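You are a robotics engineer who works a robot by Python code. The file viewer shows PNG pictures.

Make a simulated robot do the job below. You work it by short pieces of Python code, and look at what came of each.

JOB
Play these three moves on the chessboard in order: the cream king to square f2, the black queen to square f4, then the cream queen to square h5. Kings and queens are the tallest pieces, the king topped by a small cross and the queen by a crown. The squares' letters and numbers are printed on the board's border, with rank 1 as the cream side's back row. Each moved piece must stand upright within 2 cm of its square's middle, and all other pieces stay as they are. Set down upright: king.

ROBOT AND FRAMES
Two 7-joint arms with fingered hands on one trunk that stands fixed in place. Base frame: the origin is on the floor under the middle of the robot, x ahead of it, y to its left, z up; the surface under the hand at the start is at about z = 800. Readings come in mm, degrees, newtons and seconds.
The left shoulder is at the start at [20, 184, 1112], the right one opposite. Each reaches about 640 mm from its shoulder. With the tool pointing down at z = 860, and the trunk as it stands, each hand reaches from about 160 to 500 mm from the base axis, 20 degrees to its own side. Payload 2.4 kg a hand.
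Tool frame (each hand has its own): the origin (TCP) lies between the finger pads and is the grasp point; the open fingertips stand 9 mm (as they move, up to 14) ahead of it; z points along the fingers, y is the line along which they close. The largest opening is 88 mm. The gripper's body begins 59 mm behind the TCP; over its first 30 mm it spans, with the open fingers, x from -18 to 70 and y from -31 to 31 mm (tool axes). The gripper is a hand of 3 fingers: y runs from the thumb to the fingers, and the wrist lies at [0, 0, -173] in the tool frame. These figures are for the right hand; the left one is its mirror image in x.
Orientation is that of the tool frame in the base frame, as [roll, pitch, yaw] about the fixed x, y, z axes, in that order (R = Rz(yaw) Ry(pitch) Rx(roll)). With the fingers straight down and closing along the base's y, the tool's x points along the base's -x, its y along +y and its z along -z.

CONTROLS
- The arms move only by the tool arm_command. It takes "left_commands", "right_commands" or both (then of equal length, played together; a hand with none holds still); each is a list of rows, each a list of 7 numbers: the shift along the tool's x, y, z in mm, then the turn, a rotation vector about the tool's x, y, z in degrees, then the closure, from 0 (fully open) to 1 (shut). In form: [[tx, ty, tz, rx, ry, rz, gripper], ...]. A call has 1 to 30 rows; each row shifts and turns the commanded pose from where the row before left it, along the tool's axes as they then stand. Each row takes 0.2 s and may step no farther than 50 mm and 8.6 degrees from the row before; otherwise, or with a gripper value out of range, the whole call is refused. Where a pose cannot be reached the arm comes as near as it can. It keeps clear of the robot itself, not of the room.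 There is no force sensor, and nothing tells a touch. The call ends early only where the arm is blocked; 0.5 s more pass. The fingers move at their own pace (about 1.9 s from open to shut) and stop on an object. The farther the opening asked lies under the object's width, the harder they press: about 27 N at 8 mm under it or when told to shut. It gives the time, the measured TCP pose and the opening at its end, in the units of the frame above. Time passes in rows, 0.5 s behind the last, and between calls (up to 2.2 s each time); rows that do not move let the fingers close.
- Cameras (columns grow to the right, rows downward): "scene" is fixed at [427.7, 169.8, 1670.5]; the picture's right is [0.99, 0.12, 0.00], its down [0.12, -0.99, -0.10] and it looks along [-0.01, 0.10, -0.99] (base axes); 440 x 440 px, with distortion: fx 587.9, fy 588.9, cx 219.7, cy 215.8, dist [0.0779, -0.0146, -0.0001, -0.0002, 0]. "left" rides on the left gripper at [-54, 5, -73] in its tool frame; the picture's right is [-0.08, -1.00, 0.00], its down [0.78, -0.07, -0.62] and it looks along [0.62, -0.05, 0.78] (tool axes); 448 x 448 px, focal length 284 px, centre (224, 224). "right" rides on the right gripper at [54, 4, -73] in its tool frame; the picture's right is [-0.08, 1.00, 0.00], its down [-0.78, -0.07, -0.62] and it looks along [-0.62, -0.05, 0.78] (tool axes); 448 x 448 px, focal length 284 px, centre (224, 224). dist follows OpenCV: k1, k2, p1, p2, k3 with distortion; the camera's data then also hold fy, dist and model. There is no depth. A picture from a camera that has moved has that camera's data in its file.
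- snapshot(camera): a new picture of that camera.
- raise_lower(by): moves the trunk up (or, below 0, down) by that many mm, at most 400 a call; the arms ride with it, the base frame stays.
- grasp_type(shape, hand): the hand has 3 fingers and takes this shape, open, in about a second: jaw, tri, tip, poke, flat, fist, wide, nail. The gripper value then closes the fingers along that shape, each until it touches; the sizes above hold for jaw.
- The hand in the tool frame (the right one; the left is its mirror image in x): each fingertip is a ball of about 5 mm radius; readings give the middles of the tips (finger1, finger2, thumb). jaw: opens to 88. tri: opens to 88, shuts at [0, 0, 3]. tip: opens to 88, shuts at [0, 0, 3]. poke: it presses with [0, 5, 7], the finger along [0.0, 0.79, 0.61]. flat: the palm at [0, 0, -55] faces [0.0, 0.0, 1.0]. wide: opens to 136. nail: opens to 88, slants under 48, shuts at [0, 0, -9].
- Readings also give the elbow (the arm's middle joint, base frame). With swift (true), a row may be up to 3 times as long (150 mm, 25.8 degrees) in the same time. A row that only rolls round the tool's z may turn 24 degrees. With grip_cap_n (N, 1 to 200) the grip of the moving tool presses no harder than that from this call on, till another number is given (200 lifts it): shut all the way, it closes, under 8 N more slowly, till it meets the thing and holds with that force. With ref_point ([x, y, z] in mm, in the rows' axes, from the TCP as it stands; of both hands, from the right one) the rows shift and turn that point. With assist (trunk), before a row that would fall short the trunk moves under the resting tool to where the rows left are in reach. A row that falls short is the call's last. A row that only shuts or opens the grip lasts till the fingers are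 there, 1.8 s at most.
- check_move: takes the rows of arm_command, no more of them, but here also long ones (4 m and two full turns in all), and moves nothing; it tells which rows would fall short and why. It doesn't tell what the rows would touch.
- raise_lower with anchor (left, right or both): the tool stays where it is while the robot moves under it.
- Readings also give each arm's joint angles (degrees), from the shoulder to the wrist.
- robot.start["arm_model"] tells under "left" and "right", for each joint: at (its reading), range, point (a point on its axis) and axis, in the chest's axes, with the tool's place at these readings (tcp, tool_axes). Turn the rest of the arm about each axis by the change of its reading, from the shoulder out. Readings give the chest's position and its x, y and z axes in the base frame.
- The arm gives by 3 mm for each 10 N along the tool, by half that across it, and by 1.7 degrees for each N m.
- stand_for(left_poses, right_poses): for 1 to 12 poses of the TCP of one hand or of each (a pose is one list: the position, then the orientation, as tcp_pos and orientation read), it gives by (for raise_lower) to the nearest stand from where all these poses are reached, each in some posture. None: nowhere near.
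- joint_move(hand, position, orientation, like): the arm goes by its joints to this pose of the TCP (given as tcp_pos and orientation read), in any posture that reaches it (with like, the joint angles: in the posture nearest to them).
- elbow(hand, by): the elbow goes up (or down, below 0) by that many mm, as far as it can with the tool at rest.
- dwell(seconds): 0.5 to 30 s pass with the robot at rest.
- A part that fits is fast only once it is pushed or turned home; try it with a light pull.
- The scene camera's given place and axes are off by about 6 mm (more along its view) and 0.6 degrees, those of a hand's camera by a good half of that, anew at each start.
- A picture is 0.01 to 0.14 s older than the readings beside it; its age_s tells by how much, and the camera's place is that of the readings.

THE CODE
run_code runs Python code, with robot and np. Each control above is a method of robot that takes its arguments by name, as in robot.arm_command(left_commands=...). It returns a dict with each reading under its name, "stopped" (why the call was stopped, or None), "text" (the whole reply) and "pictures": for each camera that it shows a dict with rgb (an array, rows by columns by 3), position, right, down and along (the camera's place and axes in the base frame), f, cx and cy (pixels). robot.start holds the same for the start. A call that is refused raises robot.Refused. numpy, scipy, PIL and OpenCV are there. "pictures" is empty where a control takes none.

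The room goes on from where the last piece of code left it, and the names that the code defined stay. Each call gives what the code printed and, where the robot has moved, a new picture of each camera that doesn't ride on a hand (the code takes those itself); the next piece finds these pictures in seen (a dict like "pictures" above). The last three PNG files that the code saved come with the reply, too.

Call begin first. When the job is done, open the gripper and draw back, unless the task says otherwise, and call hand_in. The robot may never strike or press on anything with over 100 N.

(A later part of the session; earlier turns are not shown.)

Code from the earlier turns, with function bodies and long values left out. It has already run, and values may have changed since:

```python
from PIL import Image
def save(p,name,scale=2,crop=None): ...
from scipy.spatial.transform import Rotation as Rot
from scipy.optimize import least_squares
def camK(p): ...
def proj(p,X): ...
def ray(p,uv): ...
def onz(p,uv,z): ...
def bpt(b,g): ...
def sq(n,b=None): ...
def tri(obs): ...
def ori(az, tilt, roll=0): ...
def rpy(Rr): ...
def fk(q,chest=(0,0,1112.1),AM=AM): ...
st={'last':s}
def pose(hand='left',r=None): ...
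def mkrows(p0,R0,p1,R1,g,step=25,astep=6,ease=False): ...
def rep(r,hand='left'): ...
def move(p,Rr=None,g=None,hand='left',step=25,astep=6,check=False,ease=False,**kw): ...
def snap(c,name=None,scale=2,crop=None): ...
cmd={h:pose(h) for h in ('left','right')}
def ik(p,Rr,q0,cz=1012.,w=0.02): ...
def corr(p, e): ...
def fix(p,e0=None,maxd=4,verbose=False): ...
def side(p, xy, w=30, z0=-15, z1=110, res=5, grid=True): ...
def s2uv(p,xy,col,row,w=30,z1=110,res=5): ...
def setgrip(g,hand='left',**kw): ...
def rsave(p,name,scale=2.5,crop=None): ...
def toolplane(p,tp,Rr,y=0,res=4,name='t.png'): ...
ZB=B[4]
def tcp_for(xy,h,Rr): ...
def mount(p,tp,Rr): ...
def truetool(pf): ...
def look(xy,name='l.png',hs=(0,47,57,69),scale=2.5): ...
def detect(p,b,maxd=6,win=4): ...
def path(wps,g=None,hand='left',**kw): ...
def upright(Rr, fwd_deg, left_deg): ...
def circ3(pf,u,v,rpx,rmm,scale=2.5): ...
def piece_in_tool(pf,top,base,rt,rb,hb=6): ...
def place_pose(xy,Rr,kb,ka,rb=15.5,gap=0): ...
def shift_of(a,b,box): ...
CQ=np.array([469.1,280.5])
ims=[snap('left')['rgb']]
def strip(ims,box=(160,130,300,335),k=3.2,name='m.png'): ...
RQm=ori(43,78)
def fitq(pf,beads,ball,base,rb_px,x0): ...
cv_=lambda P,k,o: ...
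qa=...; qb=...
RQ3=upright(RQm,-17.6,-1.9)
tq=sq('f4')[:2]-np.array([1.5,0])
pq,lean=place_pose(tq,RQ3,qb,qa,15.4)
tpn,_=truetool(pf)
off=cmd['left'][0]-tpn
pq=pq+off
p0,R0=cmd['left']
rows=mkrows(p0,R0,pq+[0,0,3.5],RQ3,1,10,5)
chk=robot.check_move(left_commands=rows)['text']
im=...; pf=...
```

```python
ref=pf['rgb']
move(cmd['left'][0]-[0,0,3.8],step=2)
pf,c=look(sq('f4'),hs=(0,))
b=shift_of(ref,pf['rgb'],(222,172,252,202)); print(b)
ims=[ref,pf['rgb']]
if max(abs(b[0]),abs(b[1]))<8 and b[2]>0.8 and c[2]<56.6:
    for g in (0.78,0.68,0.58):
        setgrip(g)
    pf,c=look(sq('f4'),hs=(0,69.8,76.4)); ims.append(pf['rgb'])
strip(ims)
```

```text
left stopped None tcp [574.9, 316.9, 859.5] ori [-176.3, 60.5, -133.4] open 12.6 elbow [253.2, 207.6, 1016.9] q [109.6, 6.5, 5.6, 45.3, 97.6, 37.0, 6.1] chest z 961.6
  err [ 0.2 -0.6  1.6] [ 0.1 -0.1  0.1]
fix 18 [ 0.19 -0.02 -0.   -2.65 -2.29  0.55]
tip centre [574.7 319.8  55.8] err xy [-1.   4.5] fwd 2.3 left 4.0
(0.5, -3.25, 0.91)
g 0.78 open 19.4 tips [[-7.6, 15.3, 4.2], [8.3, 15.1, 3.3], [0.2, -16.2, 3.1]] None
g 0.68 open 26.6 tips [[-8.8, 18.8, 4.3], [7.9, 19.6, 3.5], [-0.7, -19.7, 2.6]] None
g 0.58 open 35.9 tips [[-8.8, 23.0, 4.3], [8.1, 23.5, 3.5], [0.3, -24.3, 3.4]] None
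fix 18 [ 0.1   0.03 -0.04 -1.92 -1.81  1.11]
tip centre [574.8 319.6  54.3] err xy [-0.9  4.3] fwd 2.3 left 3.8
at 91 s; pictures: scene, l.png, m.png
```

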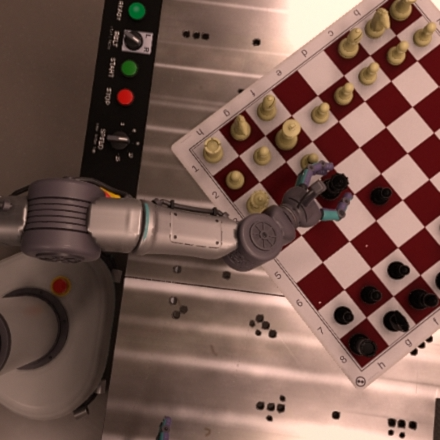

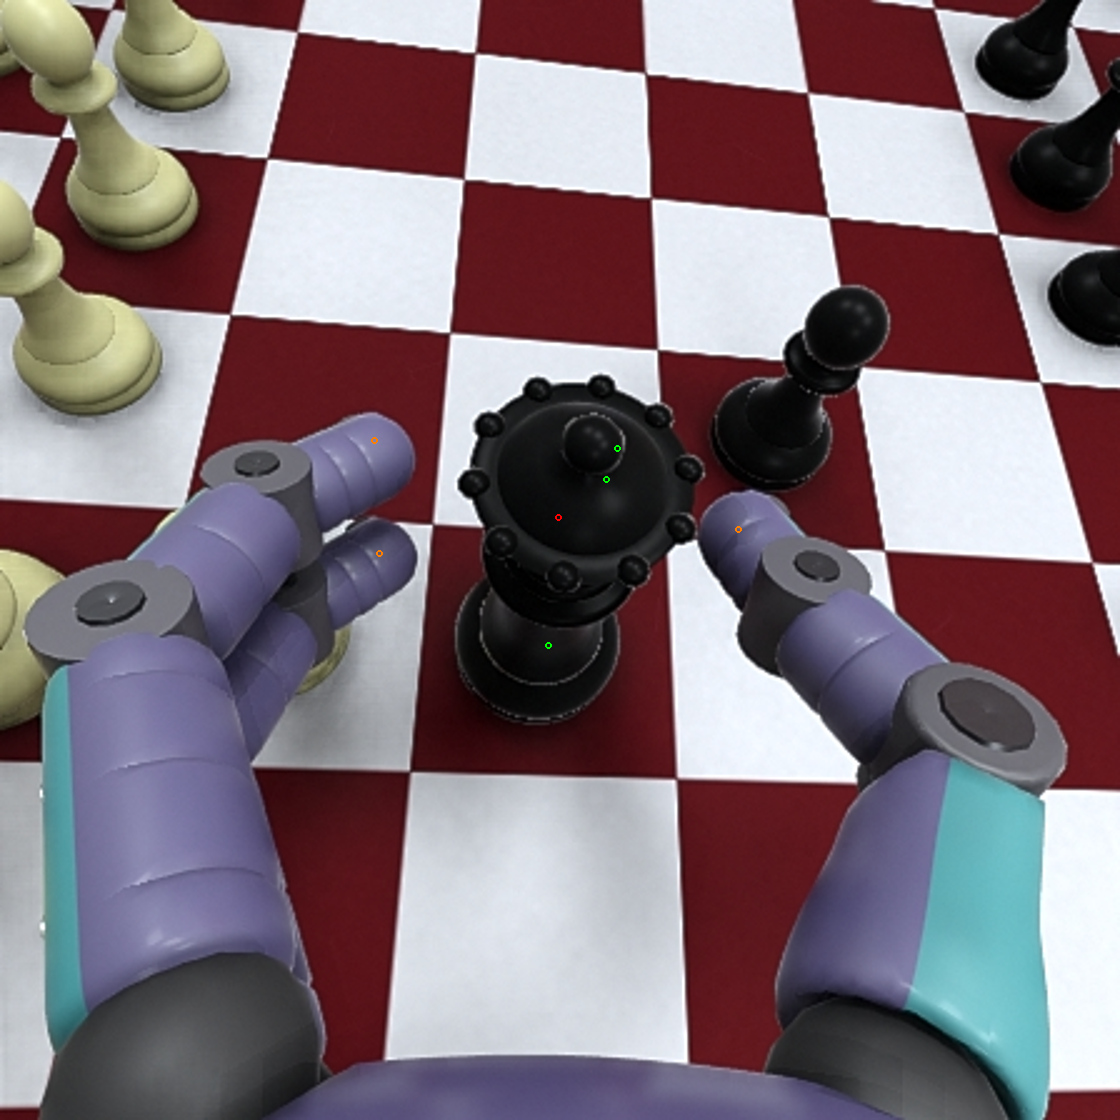

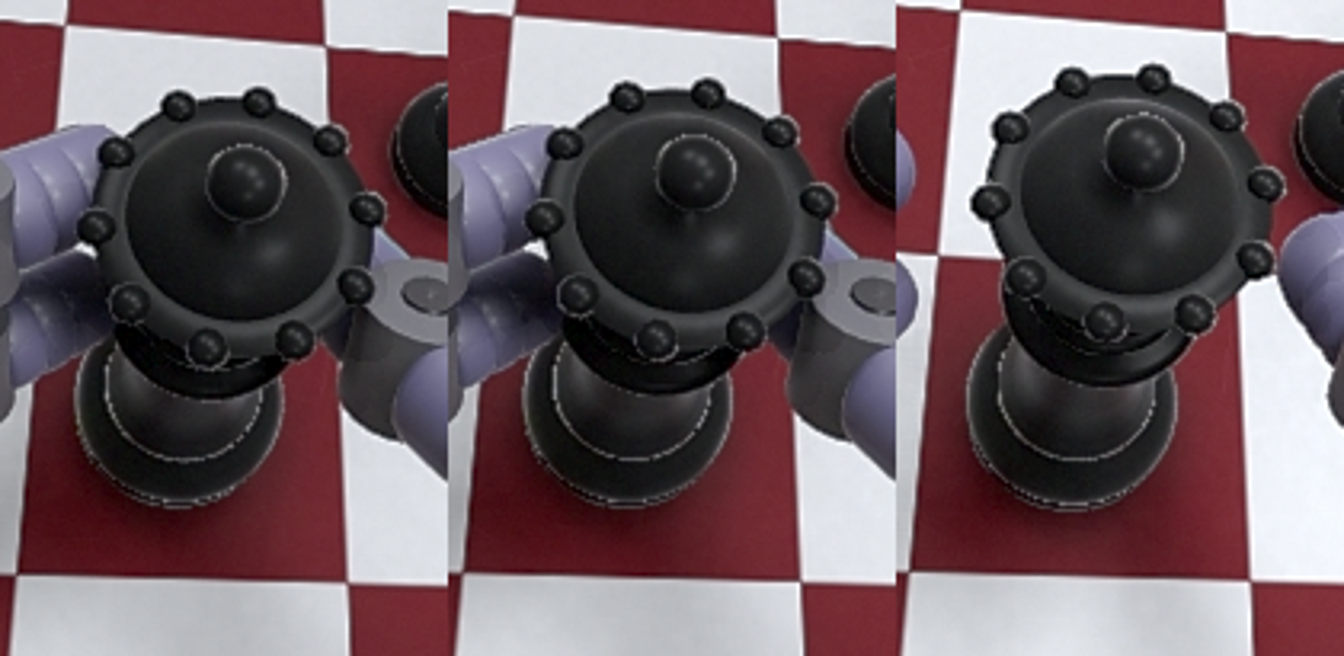

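```python
p=cmd['left'][0]
path([(p+[-1,-3,10],None,5),(p+[-6,-8,45],None,10),(p+[-50,-40,100],ori(30,52),15)])
r=robot.raise_lower(by=52); rep(r); rep(r,'right')
for h in ('left','right'): cmd[h]=(cmd[h][0]+[0,0,52],cmd[h][1])
move(cmd['right'][0]+[0,0,-55],hand='right')
RC=ori(6,21); pc=tcp_for(CQ,56,RC)+[1.5,0,1]
setgrip(0.5)
move(pc+[0,0,75],RC,check=True)
move(pc+[0,0,75],RC,step=18,astep=5)
move(pc+[0,0,42],step=12)
pf,c=look(CQ,hs=(0,48,56,69.8,76.4))
r3=snap('right'); rsave(r3,'r.png',4,(90,70,350,330))
```

```text
left stopped None tcp [525.0, 276.1, 958.9] ori [-179.7, 52.0, -149.8] open 36.4 elbow [192.4, 241.5, 1120.5] q [139.0, 14.6, 15.1, 73.5, 103.2, 38.8, -14.6] chest z 961.5
  err [ 0.3 -1.4  1. ]
left stopped None tcp [524.3, 276.1, 1009.8] ori [-179.7, 52.0, -149.8] open 36.4 elbow [192.7, 235.2, 1171.4] q [139.0, 13.8, 13.9, 73.3, 104.5, 37.9, -14.9] chest z 1013.3
right stopped None tcp [430.5, -40.3, 952.9] ori [-179.8, 42.3, -112.0] open 88.1 elbow [219.9, -295.7, 1087.4] q [112.3, 33.9, 71.6, 85.7, -53.3, -46.9, -117.3] chest z 1013.3
right stopped None tcp [430.0, -39.9, 897.6] ori [-179.7, 42.5, -112.0] open 88.1 elbow [227.6, -299.7, 1066.8] q [106.5, 34.2, 67.9, 87.9, -56.3, -38.9, -119.0] chest z 1013.3
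  err [0.  0.1 0.6] [ 0.4 -0.4 -0.2]
g 0.5 open 43.9 tips [[-8.0, 26.8, 3.5], [8.3, 26.5, 3.9], [0.1, -27.8, 2.7]] None
every row is in reach
left fingertips at the last pose, as now bent (base frame): [[475.0, 308.0, 937.0], [460.0, 306.0, 932.0], [473.0, 252.0, 935.0]]
left stopped None tcp [469.1, 279.2, 936.2] ori [-179.7, 21.2, -174.0] open 44.1 elbow [189.4, 307.4, 1130.4] q [131.1, 34.3, 32.6, 70.5, 124.5, 56.9, -67.2] chest z 1013.3
  err [-0.4 -1.5 -0.8] [-0.3 -0.2 -0.1]
left stopped None tcp [469.2, 280.2, 903.9] ori [-179.7, 21.2, -174.0] open 44.1 elbow [198.1, 311.0, 1121.2] q [127.7, 34.9, 31.4, 73.0, 122.1, 51.4, -64.8] chest z 1013.3
  err [-0.3 -0.5 -0.1] [-0.3 -0.2 -0.1]
fix 6 [-0.01  0.05  0.08 -0.32 -1.08  2.36]
tip centre [468.1 279.9  97. ] err xy [-1.  -0.6] fwd -1.0 left -0.5
at 100 s; pictures: scene, l.png, r.png
```

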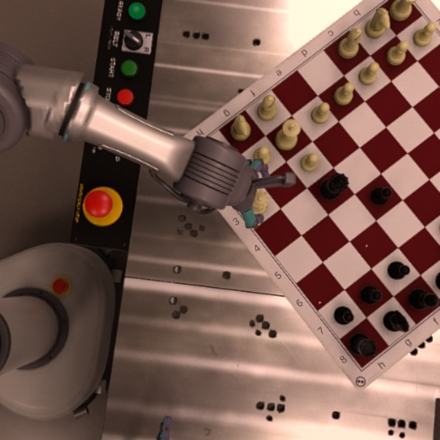

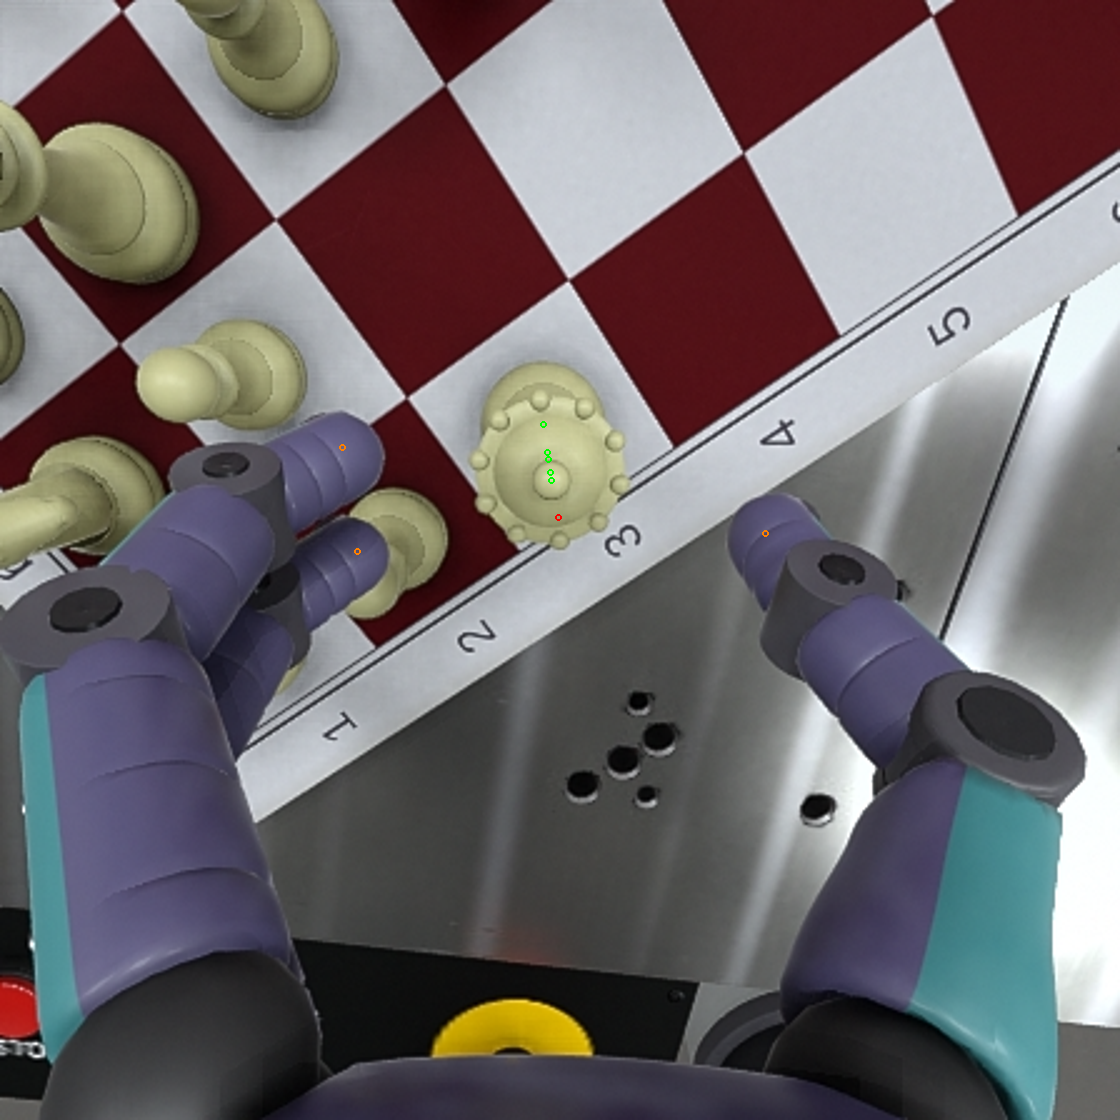

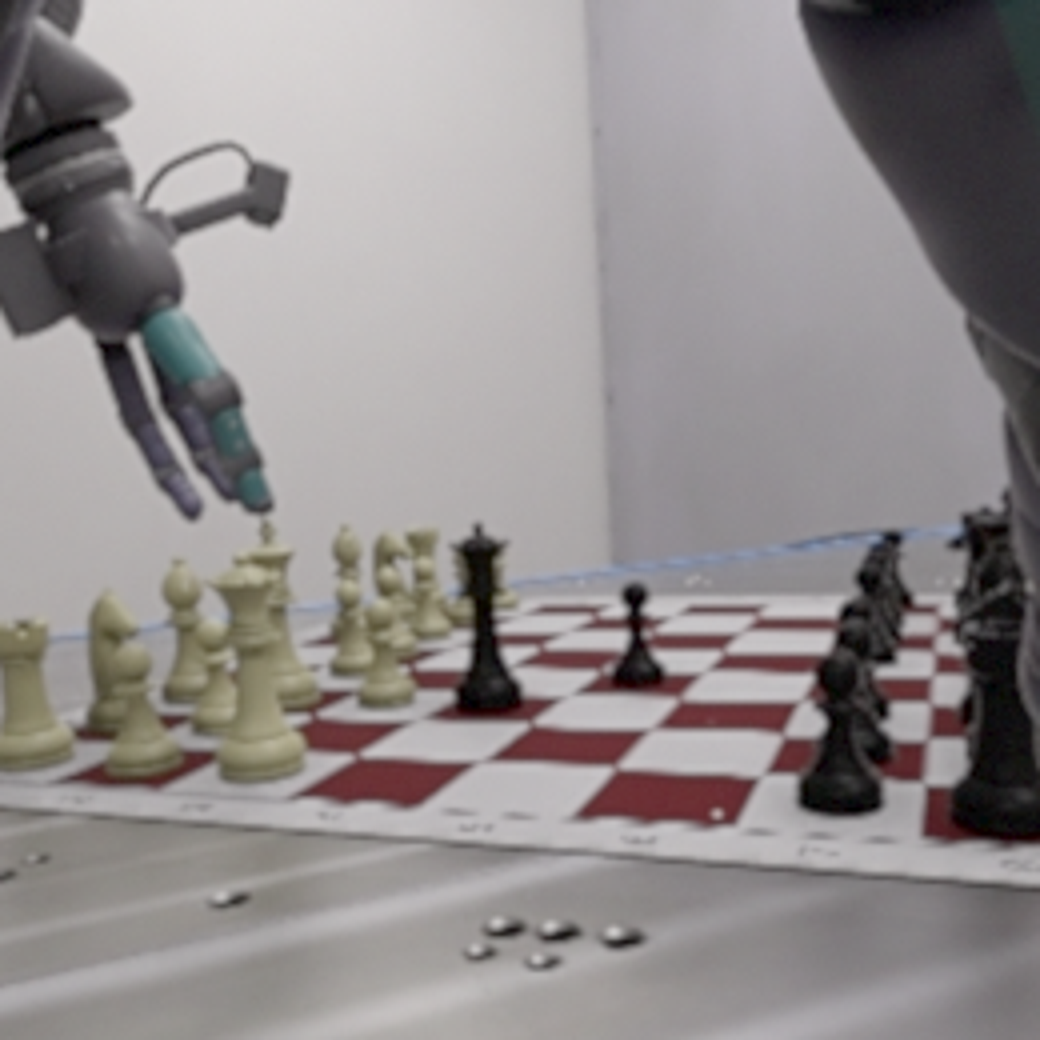

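```python
move(cmd['left'][0]+[0.8,0.5,-28],step=8)
pf,c=look(CQ,hs=(0,48,56,69.8,76.4))
move(cmd['left'][0]+np.r_[CQ,57]-c,step=4)
pf,c=look(CQ,hs=(0,48,56,69.8,76.4))
g0=cmd['left'][0].copy(); cg=c.copy()
th5=sq('h5')[:2]-[3,0]
gc=g0+np.r_[th5-CQ,0]
rows=mkrows(g0,RC,g0+[0,0,12],RC,1,6)+mkrows(g0+[0,0,12],RC,gc+[0,0,12],RC,1,12)+mkrows(gc+[0,0,12],RC,gc,RC,1,6)
print(robot.check_move(left_commands=rows)['text'])
print(np.linalg.norm(gc-RC.apply([0,0,173])-[19.8,184.2,1013]))
```

```text
left stopped None tcp [470.6, 281.2, 877.4] ori [-179.7, 21.2, -174.0] open 44.1 elbow [201.0, 312.4, 1109.0] q [124.3, 35.0, 30.8, 73.7, 120.4, 47.3, -63.3] chest z 1013.3
  err [0.3 0.  1.4] [-0.3 -0.2 -0.1]
fix 4 [ 0.09  0.05  0.02 -0.97  0.45  2.82]
tip centre [469.3 280.4  69.9] err xy [ 0.2 -0.1] fwd 0.2 left -0.1
left stopped None tcp [470.7, 280.1, 863.3] ori [-179.7, 21.2, -174.0] open 44.1 elbow [203.9, 311.6, 1106.0] q [122.6, 35.0, 30.4, 74.1, 119.5, 45.2, -62.4] chest z 1013.3
  err [ 0.6 -1.2  0.2] [-0.3 -0.2 -0.1]
few corners 3
tip centre [468.5 280.   57.9] err xy [-0.6 -0.5] fwd -0.6 left -0.4
every row is in reach
left fingertips at the last pose, as now bent (base frame): [[544.0, 237.0, 863.0], [529.0, 236.0, 858.0], [542.0, 182.0, 861.0]]
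456.7620414098138
at 103 s; pictures: scene, l.png
```

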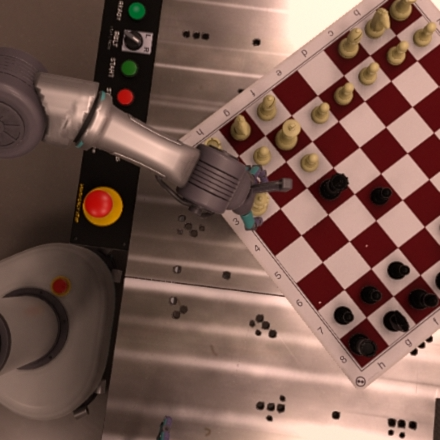

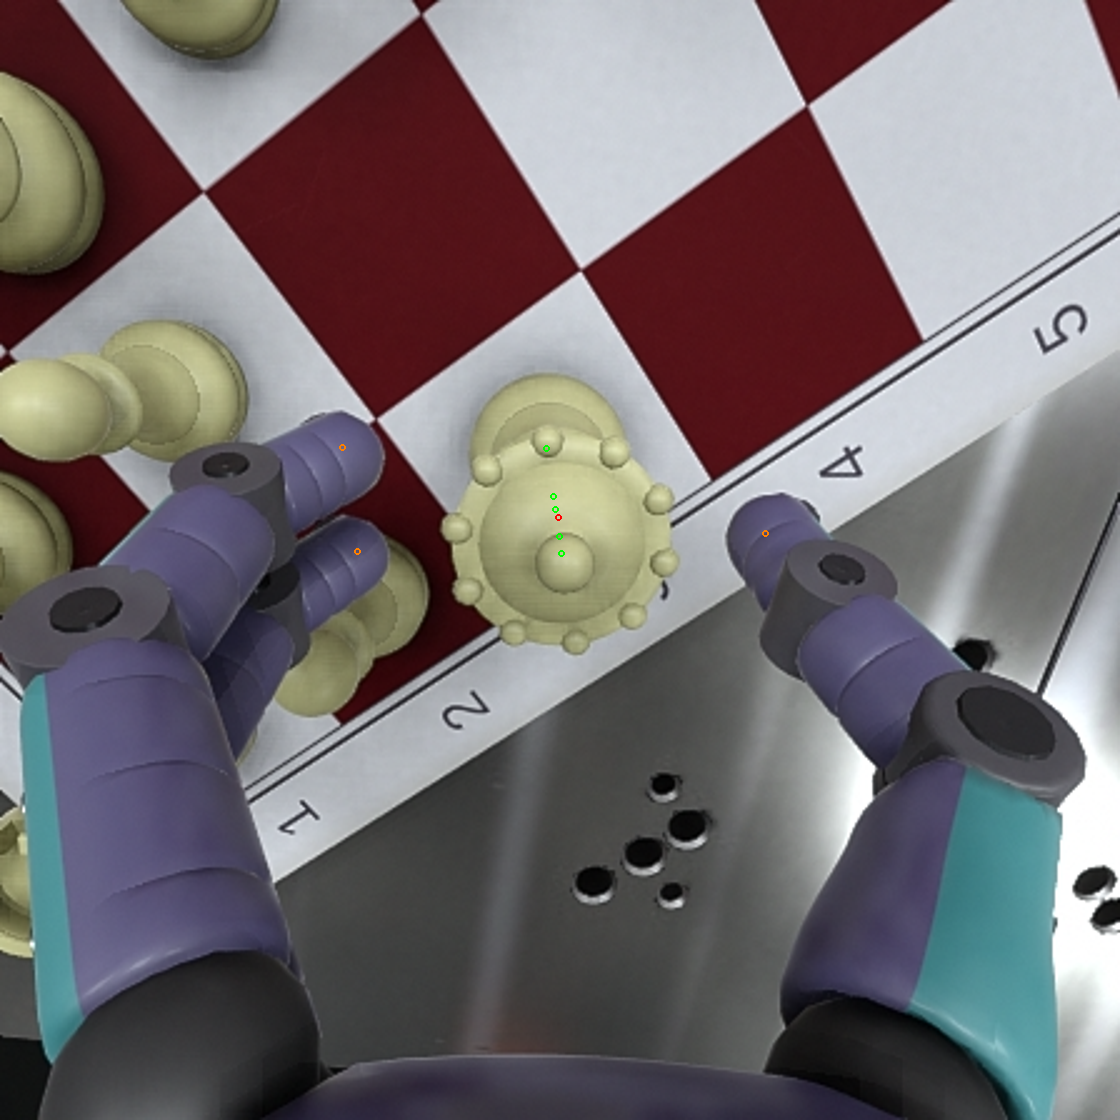

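```python
ims=[snap('left')['rgb']]
setgrip(0.7,grip_cap_n=2)
setgrip(1.0,grip_cap_n=2)
r=robot.dwell(seconds=0.5); st['last']=r; print(r['left_opening'],r['left_fingertips'])
ims.append(snap('left')['rgb'])
b=shift_of(ims[0],ims[1],(205,200,245,248)); print(b)
if b[2]>0.7 and max(abs(b[0]),abs(b[1]))<9.5:
    move(g0+[0,0,8],step=3)
    ims.append(snap('left')['rgb'])
strip(ims,box=(155,115,295,285))
r3=snap('right'); rsave(r3,'r.png',5,(100,150,300,320))
```

```text
g 0.7 open 25.6 tips [[-8.5, 18.8, 4.2], [7.8, 18.7, 3.4], [0.2, -18.9, 3.4]] None
g 1.0 open 10.3 tips [[-8.0, 10.2, 4.0], [7.4, 11.1, 2.7], [0.4, -11.3, 3.2]] None
9.5 [[-8.0, 10.2, 4.0], [8.3, 10.2, 4.3], [0.4, -11.3, 3.2]]
(-6.75, 5.75, 0.95)
left stopped None tcp [471.1, 280.3, 871.8] ori [-179.7, 21.2, -174.0] open 9.4 elbow [201.4, 311.8, 1107.7] q [123.6, 35.1, 30.8, 74.0, 119.9, 46.6, -62.8] chest z 1013.3
  err [ 1.  -1.   0.7] [-0.3 -0.2 -0.1]
at 107 s; pictures: scene, m.png, r.png
```

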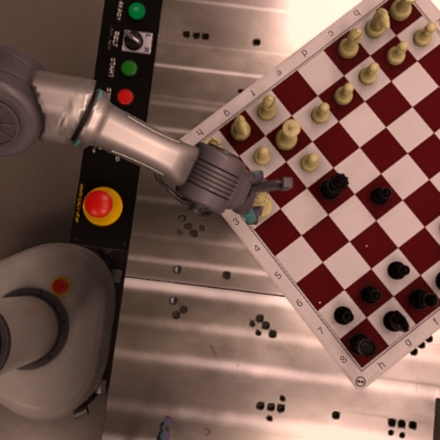

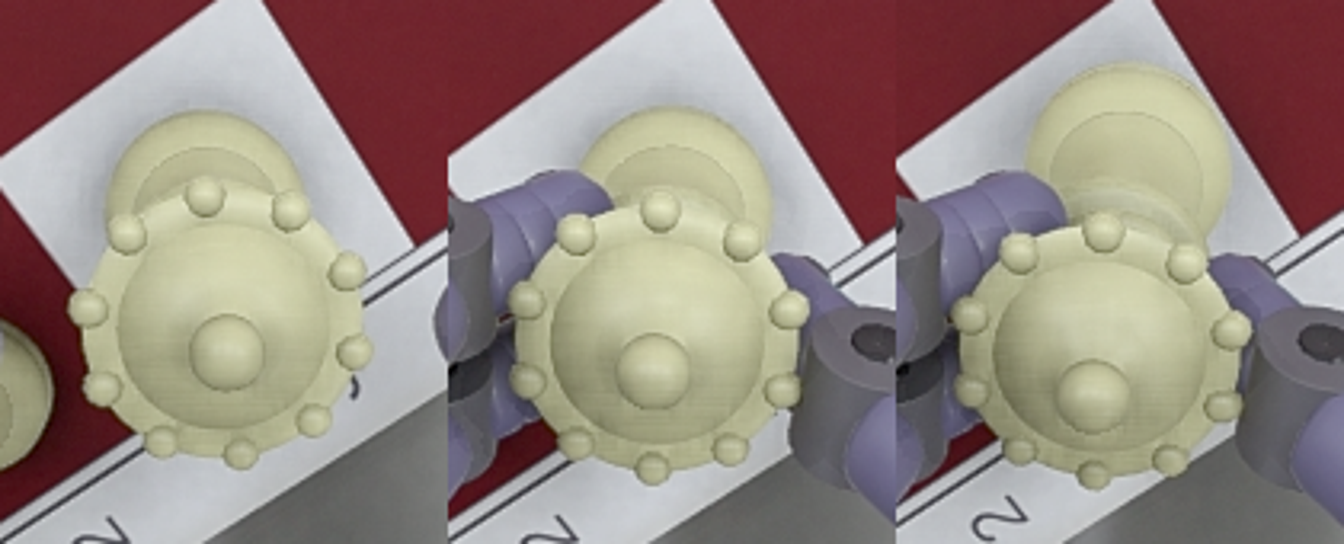

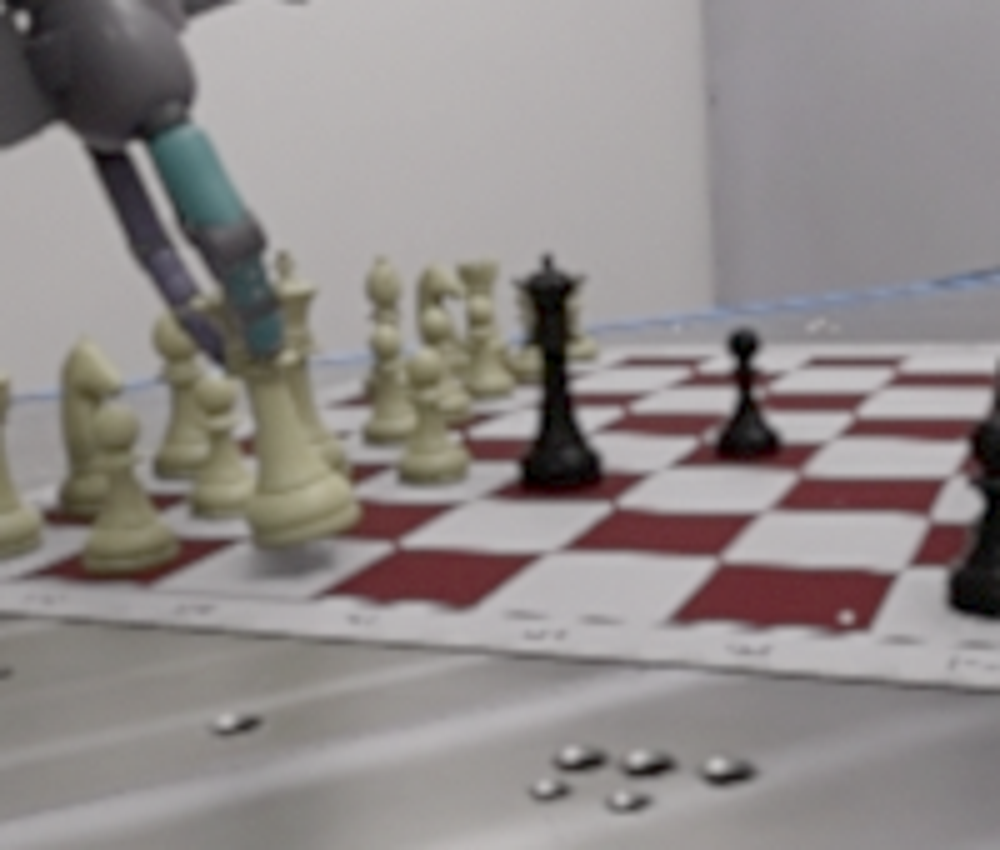

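```python
path([(g0+[0,0,11],None,4),(gc+[-7,3,11],None,10)])
pf,c=look(sq('h5'),hs=(0,))
Image.fromarray(pf['rgb'][110:290,140:320]).resize((900,900),Image.BICUBIC).save('z.png')
r3=snap('right'); rsave(r3,'r.png',5,(100,150,300,320))
```

```text
left stopped None tcp [531.4, 211.3, 874.8] ori [-179.7, 21.2, -174.0] open 10.7 elbow [250.4, 232.9, 1065.0] q [107.6, 16.1, 41.3, 40.8, 127.6, 57.6, -69.1] chest z 1013.3
  err [ 0.8 -2.   0.7]
fix 7 [ 0.05 -0.17 -0.04  0.64  0.06  1.95]
tip centre [529.1 212.   68.8] err xy [-10.6   2.5] fwd -10.3 left 3.4
at 110 s; pictures: scene, l.png, z.png, r.png
```

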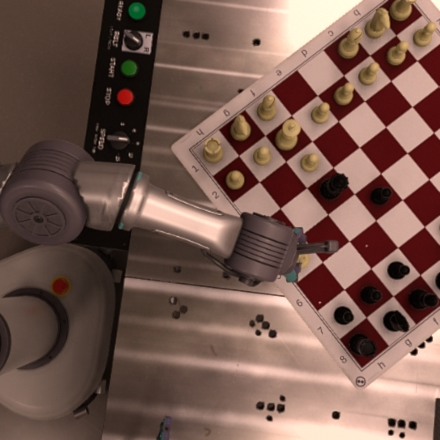

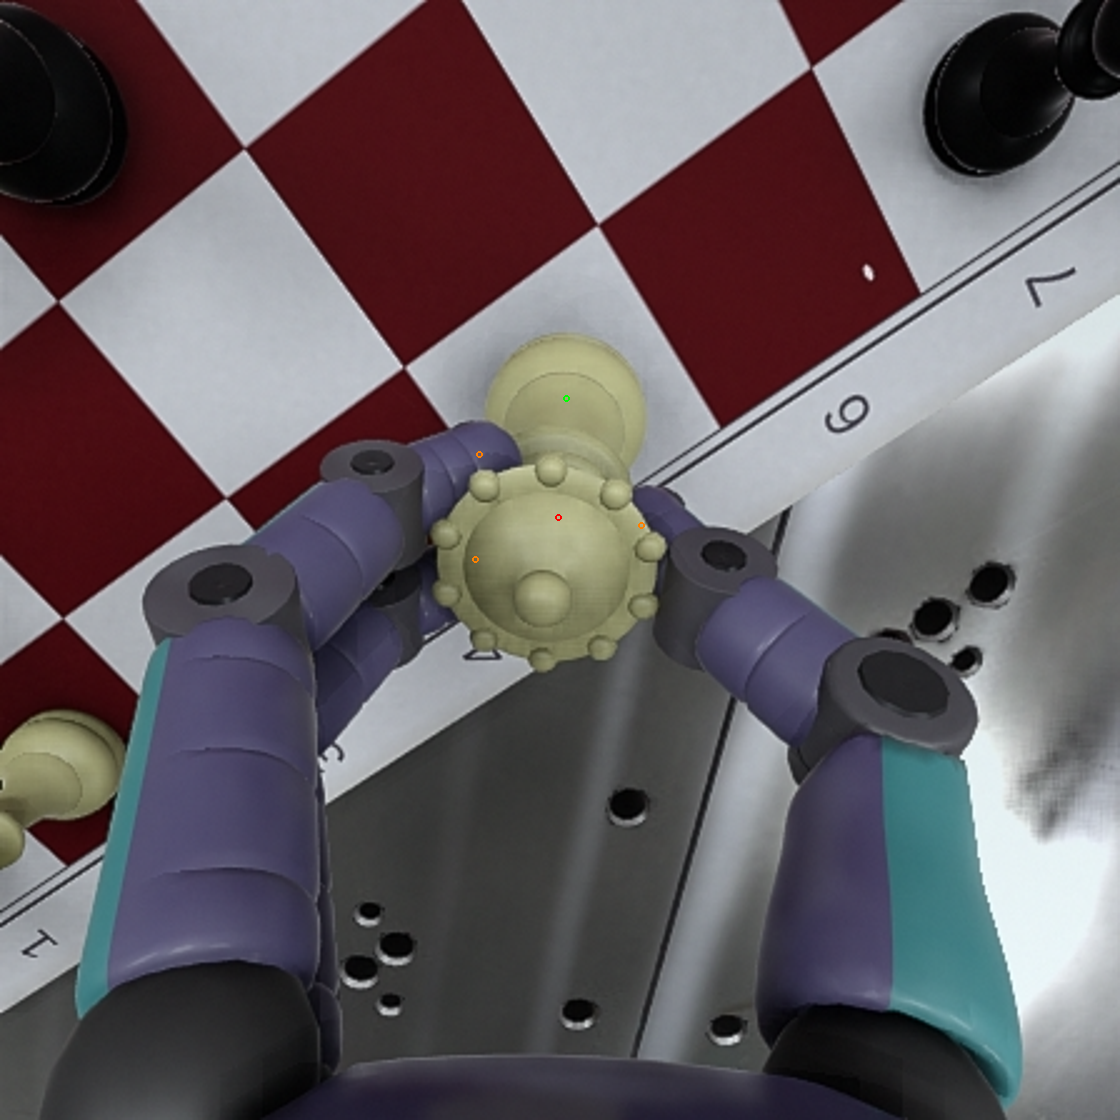

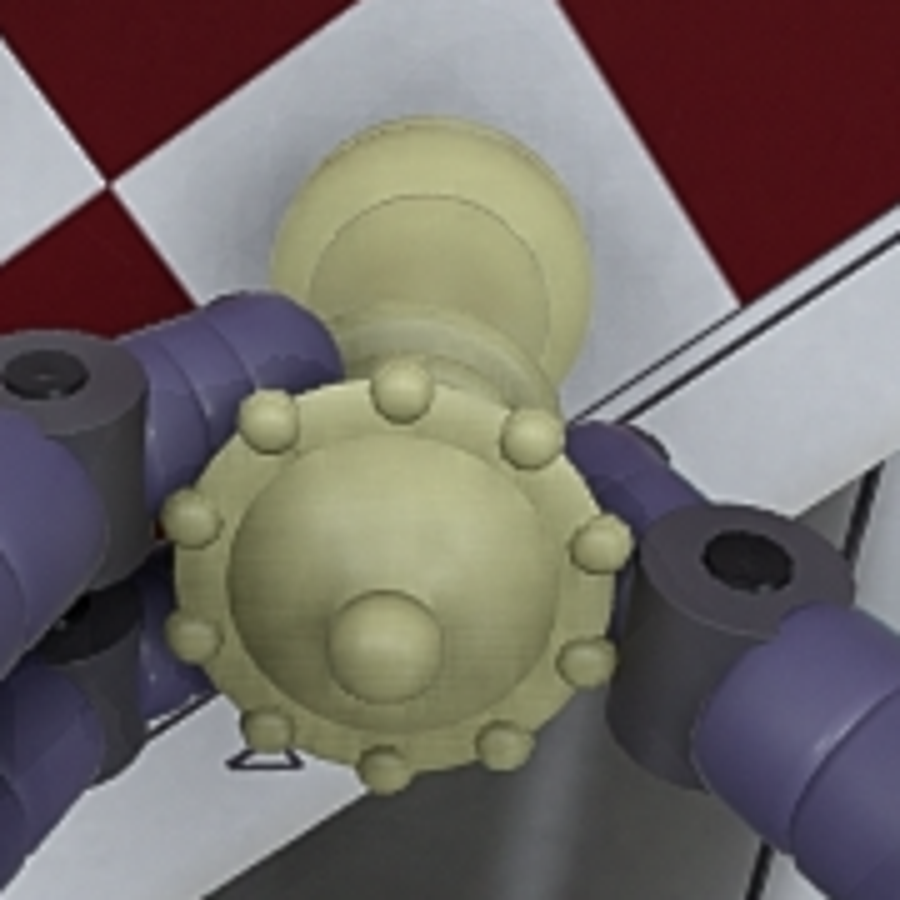

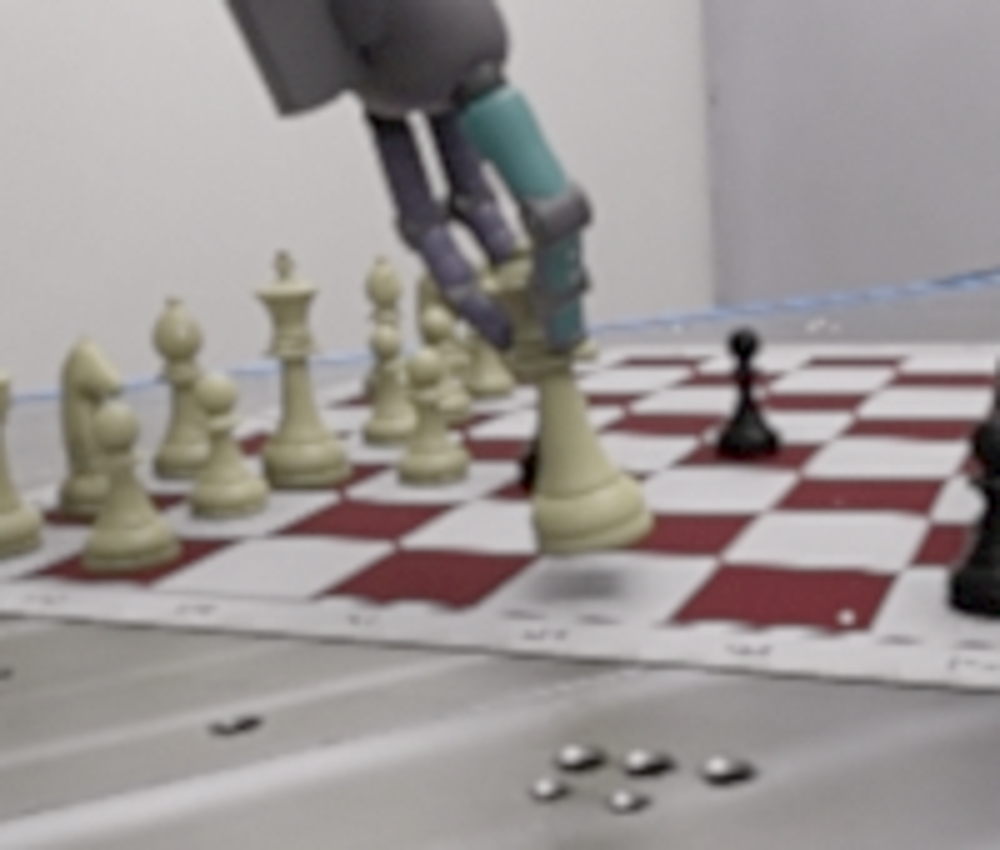

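```python
o=[140,110]
cb,ca=fitq(pf,cv_([(402,389),(532,437),(602,545),(585,662),(503,745),(384,770),(266,731),(193,637),(192,518),(269,422)],5,o),cv_((385,646),5,o),cv_((432,285),5,o),32,[537,209,815])
tpn,Rn=truetool(pf); off=cmd['left'][0]-tpn
a=RC.apply(ca); f_=np.array([np.cos(np.radians(6)),np.sin(np.radians(6)),0]); l_=np.array([-f_[1],f_[0],0])
ll=np.degrees(np.arctan2(a@l_,a[2]))
RC2=upright(RC,-1.0,ll)
pc,lean=place_pose(sq('h5')[:2]-[1.5,0],RC2,cb,ca,15.2); pc=pc+off
print(pc,lean,np.linalg.norm(pc-RC2.apply([0,0,173])-[19.8,184.2,1013]),off)
p0,R0=cmd['left']
rows=mkrows(p0,R0,pc+[0,0,3],RC2,1,3,2)
chk=robot.check_move(left_commands=rows)['text']; print(len(rows),chk)
if chk.startswith('every'):
    ref=pf['rgb']
    move(pc+[0,0,3],RC2,step=3,astep=2)
    pf,c=look(sq('h5'),hs=(0,)); print(shift_of(ref,pf['rgb'],(205,145,250,172)),shift_of(ref,pf['rgb'],(197,205,240,255)))
    r3=snap('right'); rsave(r3,'r.png',5,(100,150,300,320))
```

```text
cost 0.7 base [538.  209.8  13.9] lean fwd -9.4 left 3.9 [11.96 70.09]
[532.24464287 209.16958097 862.57625224] 8.215540476370736 454.8923997759744 [0.3010204  1.70052162 0.91977087]
4 every row is in reach
left fingertips at the last pose, as now bent (base frame): [[541.0, 219.0, 867.0], [525.0, 218.0, 862.0], [535.0, 197.0, 864.0]]
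left stopped None tcp [534.0, 207.9, 866.1] ori [176.5, 20.2, -175.3] open 10.6 elbow [253.6, 218.9, 1056.9] q [104.8, 12.2, 40.4, 35.3, 126.7, 60.2, -69.5] chest z 1013.3
  err [ 1.8 -1.3  0.5] [-0.3 -0.3 -0.1]
fix 7 [ 0.01 -0.13  0.08 -0.35 -0.54  2.43]
tip centre [530.9 208.3  60.3] err xy [-8.7 -1.2] fwd -8.8 left 1.0
(0.0, -1.75, 0.95) (-0.75, 1.0, 0.99)
at 111 s; pictures: scene, l.png, r.png
```

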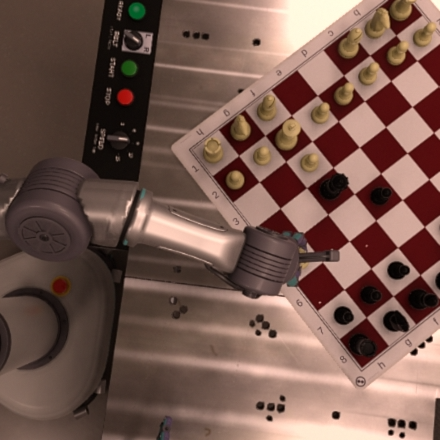

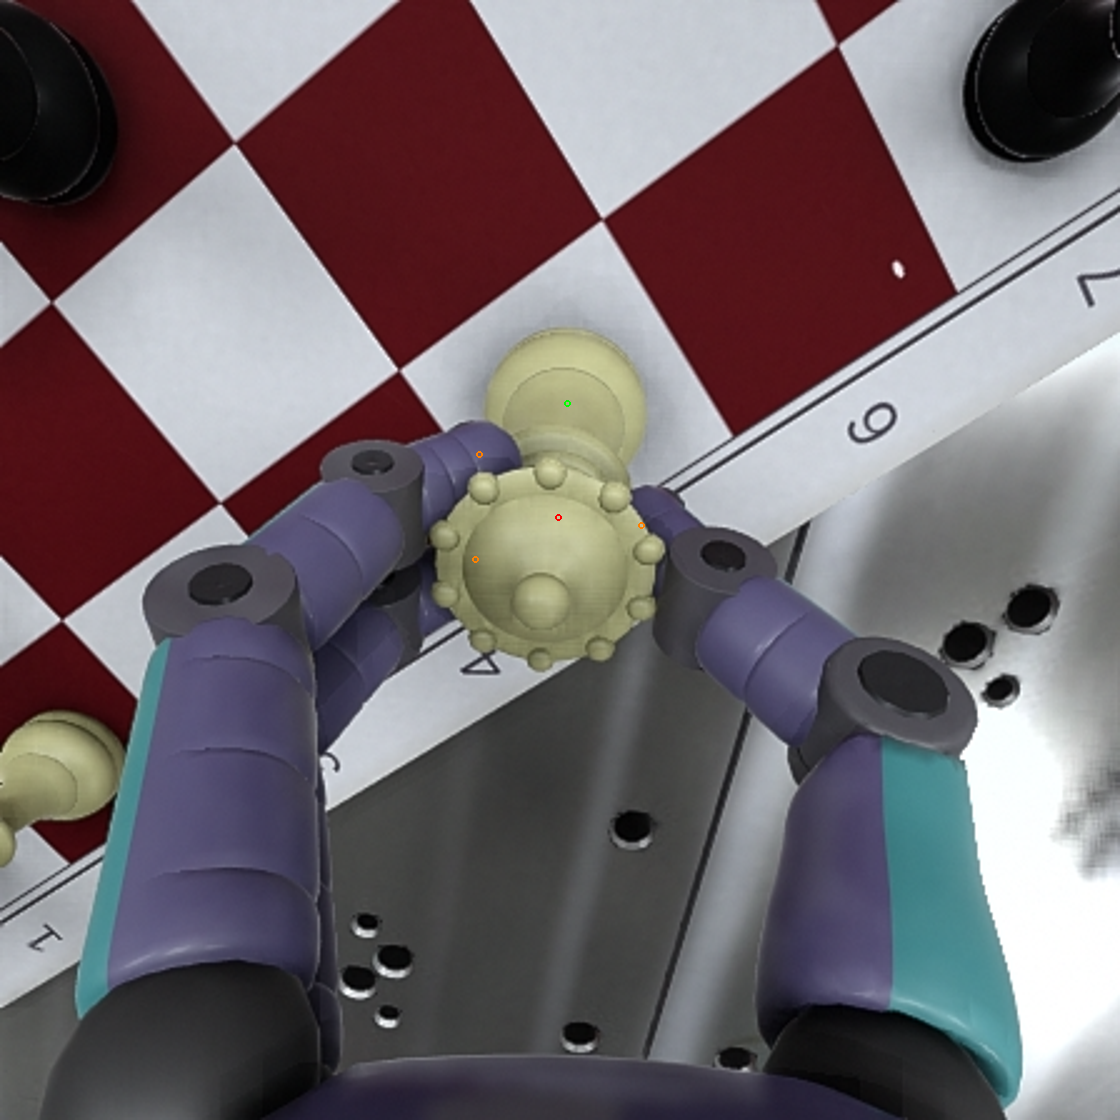

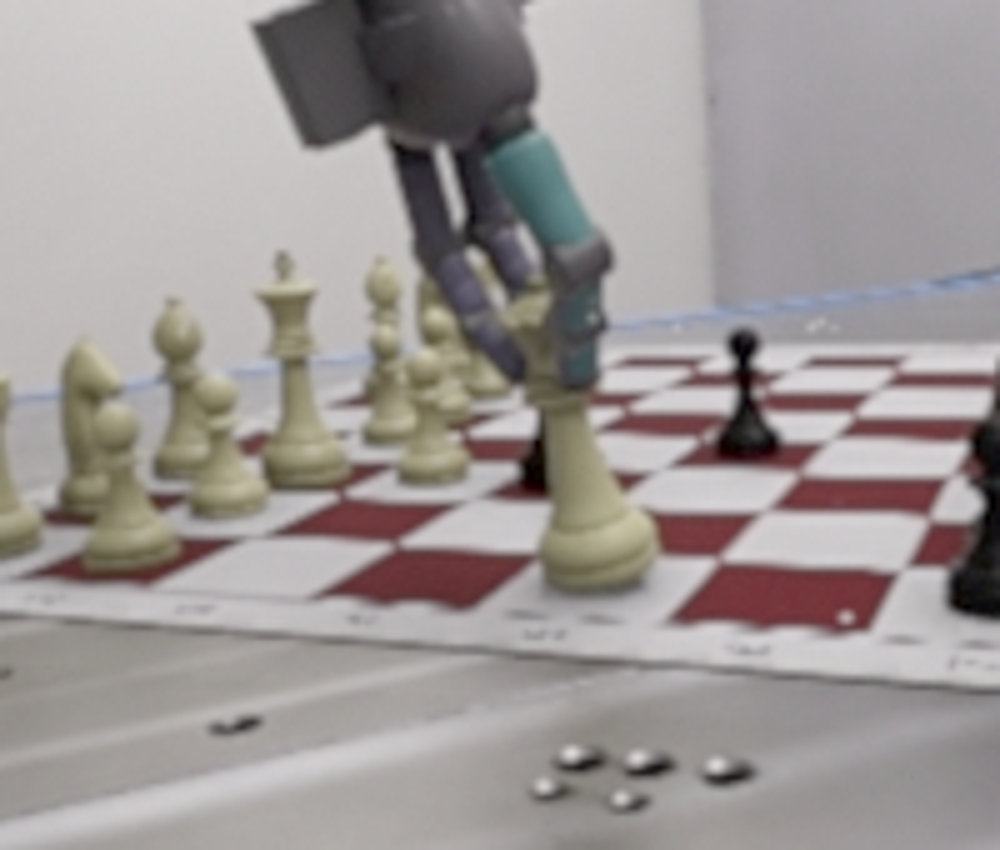

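```python
ref=pf['rgb']; touched=False; ims=[ref]
for dz in (3,1,1):
    move(cmd['left'][0]-[0,0,dz],step=1.5)
    pf,c=look(sq('h5'),hs=(0,))
    b=shift_of(ref,pf['rgb'],(205,143,250,170)); t=shift_of(ref,pf['rgb'],(197,205,240,255)); print(b,t)
    if max(abs(t[0]),abs(t[1]),abs(b[0]),abs(b[1]))>=1.5 or c[2]<56.3: touched=True; break
ims.append(pf['rgb'])
if touched and t[2]>0.8:
    for g in (0.83,0.78,0.70,0.58): setgrip(g)
    pf,c=look(sq('h5'),hs=(0,69.8,76.4)); ims.append(pf['rgb'])
strip(ims,box=(155,115,295,285))
r3=snap('right'); rsave(r3,'r.png',5,(100,150,300,320))
```

```text
left stopped None tcp [535.3, 208.2, 864.0] ori [176.5, 20.4, -175.3] open 10.7 elbow [254.1, 218.3, 1054.2] q [104.3, 12.1, 40.5, 34.8, 126.7, 60.0, -69.7] chest z 1013.3
  err [ 3.1 -1.   1.4] [-0.3 -0.5 -0.1]
fix 6 [-0.01 -0.13  0.05 -0.43 -0.21  2.43]
tip centre [531.5 208.5  57.9] err xy [-8.1 -1. ] fwd -8.1 left 1.1
(0.25, 0.5, 0.96) (-0.25, 0.0, 1.0)
left stopped None tcp [533.9, 207.9, 862.9] ori [176.5, 20.4, -175.3] open 10.7 elbow [258.2, 217.0, 1049.0] q [104.1, 12.0, 40.5, 34.5, 126.7, 60.0, -69.8] chest z 1013.4
  err [ 1.7 -1.3  1.3] [-0.3 -0.5 -0.1]
fix 6 [ 0.08 -0.19  0.11 -0.33  0.15  3.32]
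tip centre [531.7 208.4  57.2] err xy [-8.  -1.1] fwd -8.0 left 0.9
(0.5, 0.75, 0.97) (-0.5, -0.25, 0.99)
left stopped None tcp [533.4, 207.3, 863.6] ori [176.5, 20.4, -175.4] open 11.1 elbow [257.2, 220.6, 1050.6] q [104.4, 12.3, 40.4, 35.6, 126.6, 59.6, -69.3] chest z 1013.4
  err [ 1.2 -1.9  3. ] [-0.3 -0.5 -0.2]
fix 6 [ 0.01 -0.11 -0.04  0.46 -0.9   2.82]
tip centre [530.9 208.   57. ] err xy [-8.8 -1.5] fwd -8.9 left 0.7
(0.0, -0.5, 0.96) (-0.75, 1.0, 0.99)
at 112 s; pictures: scene, l.png, m.png, r.png
```

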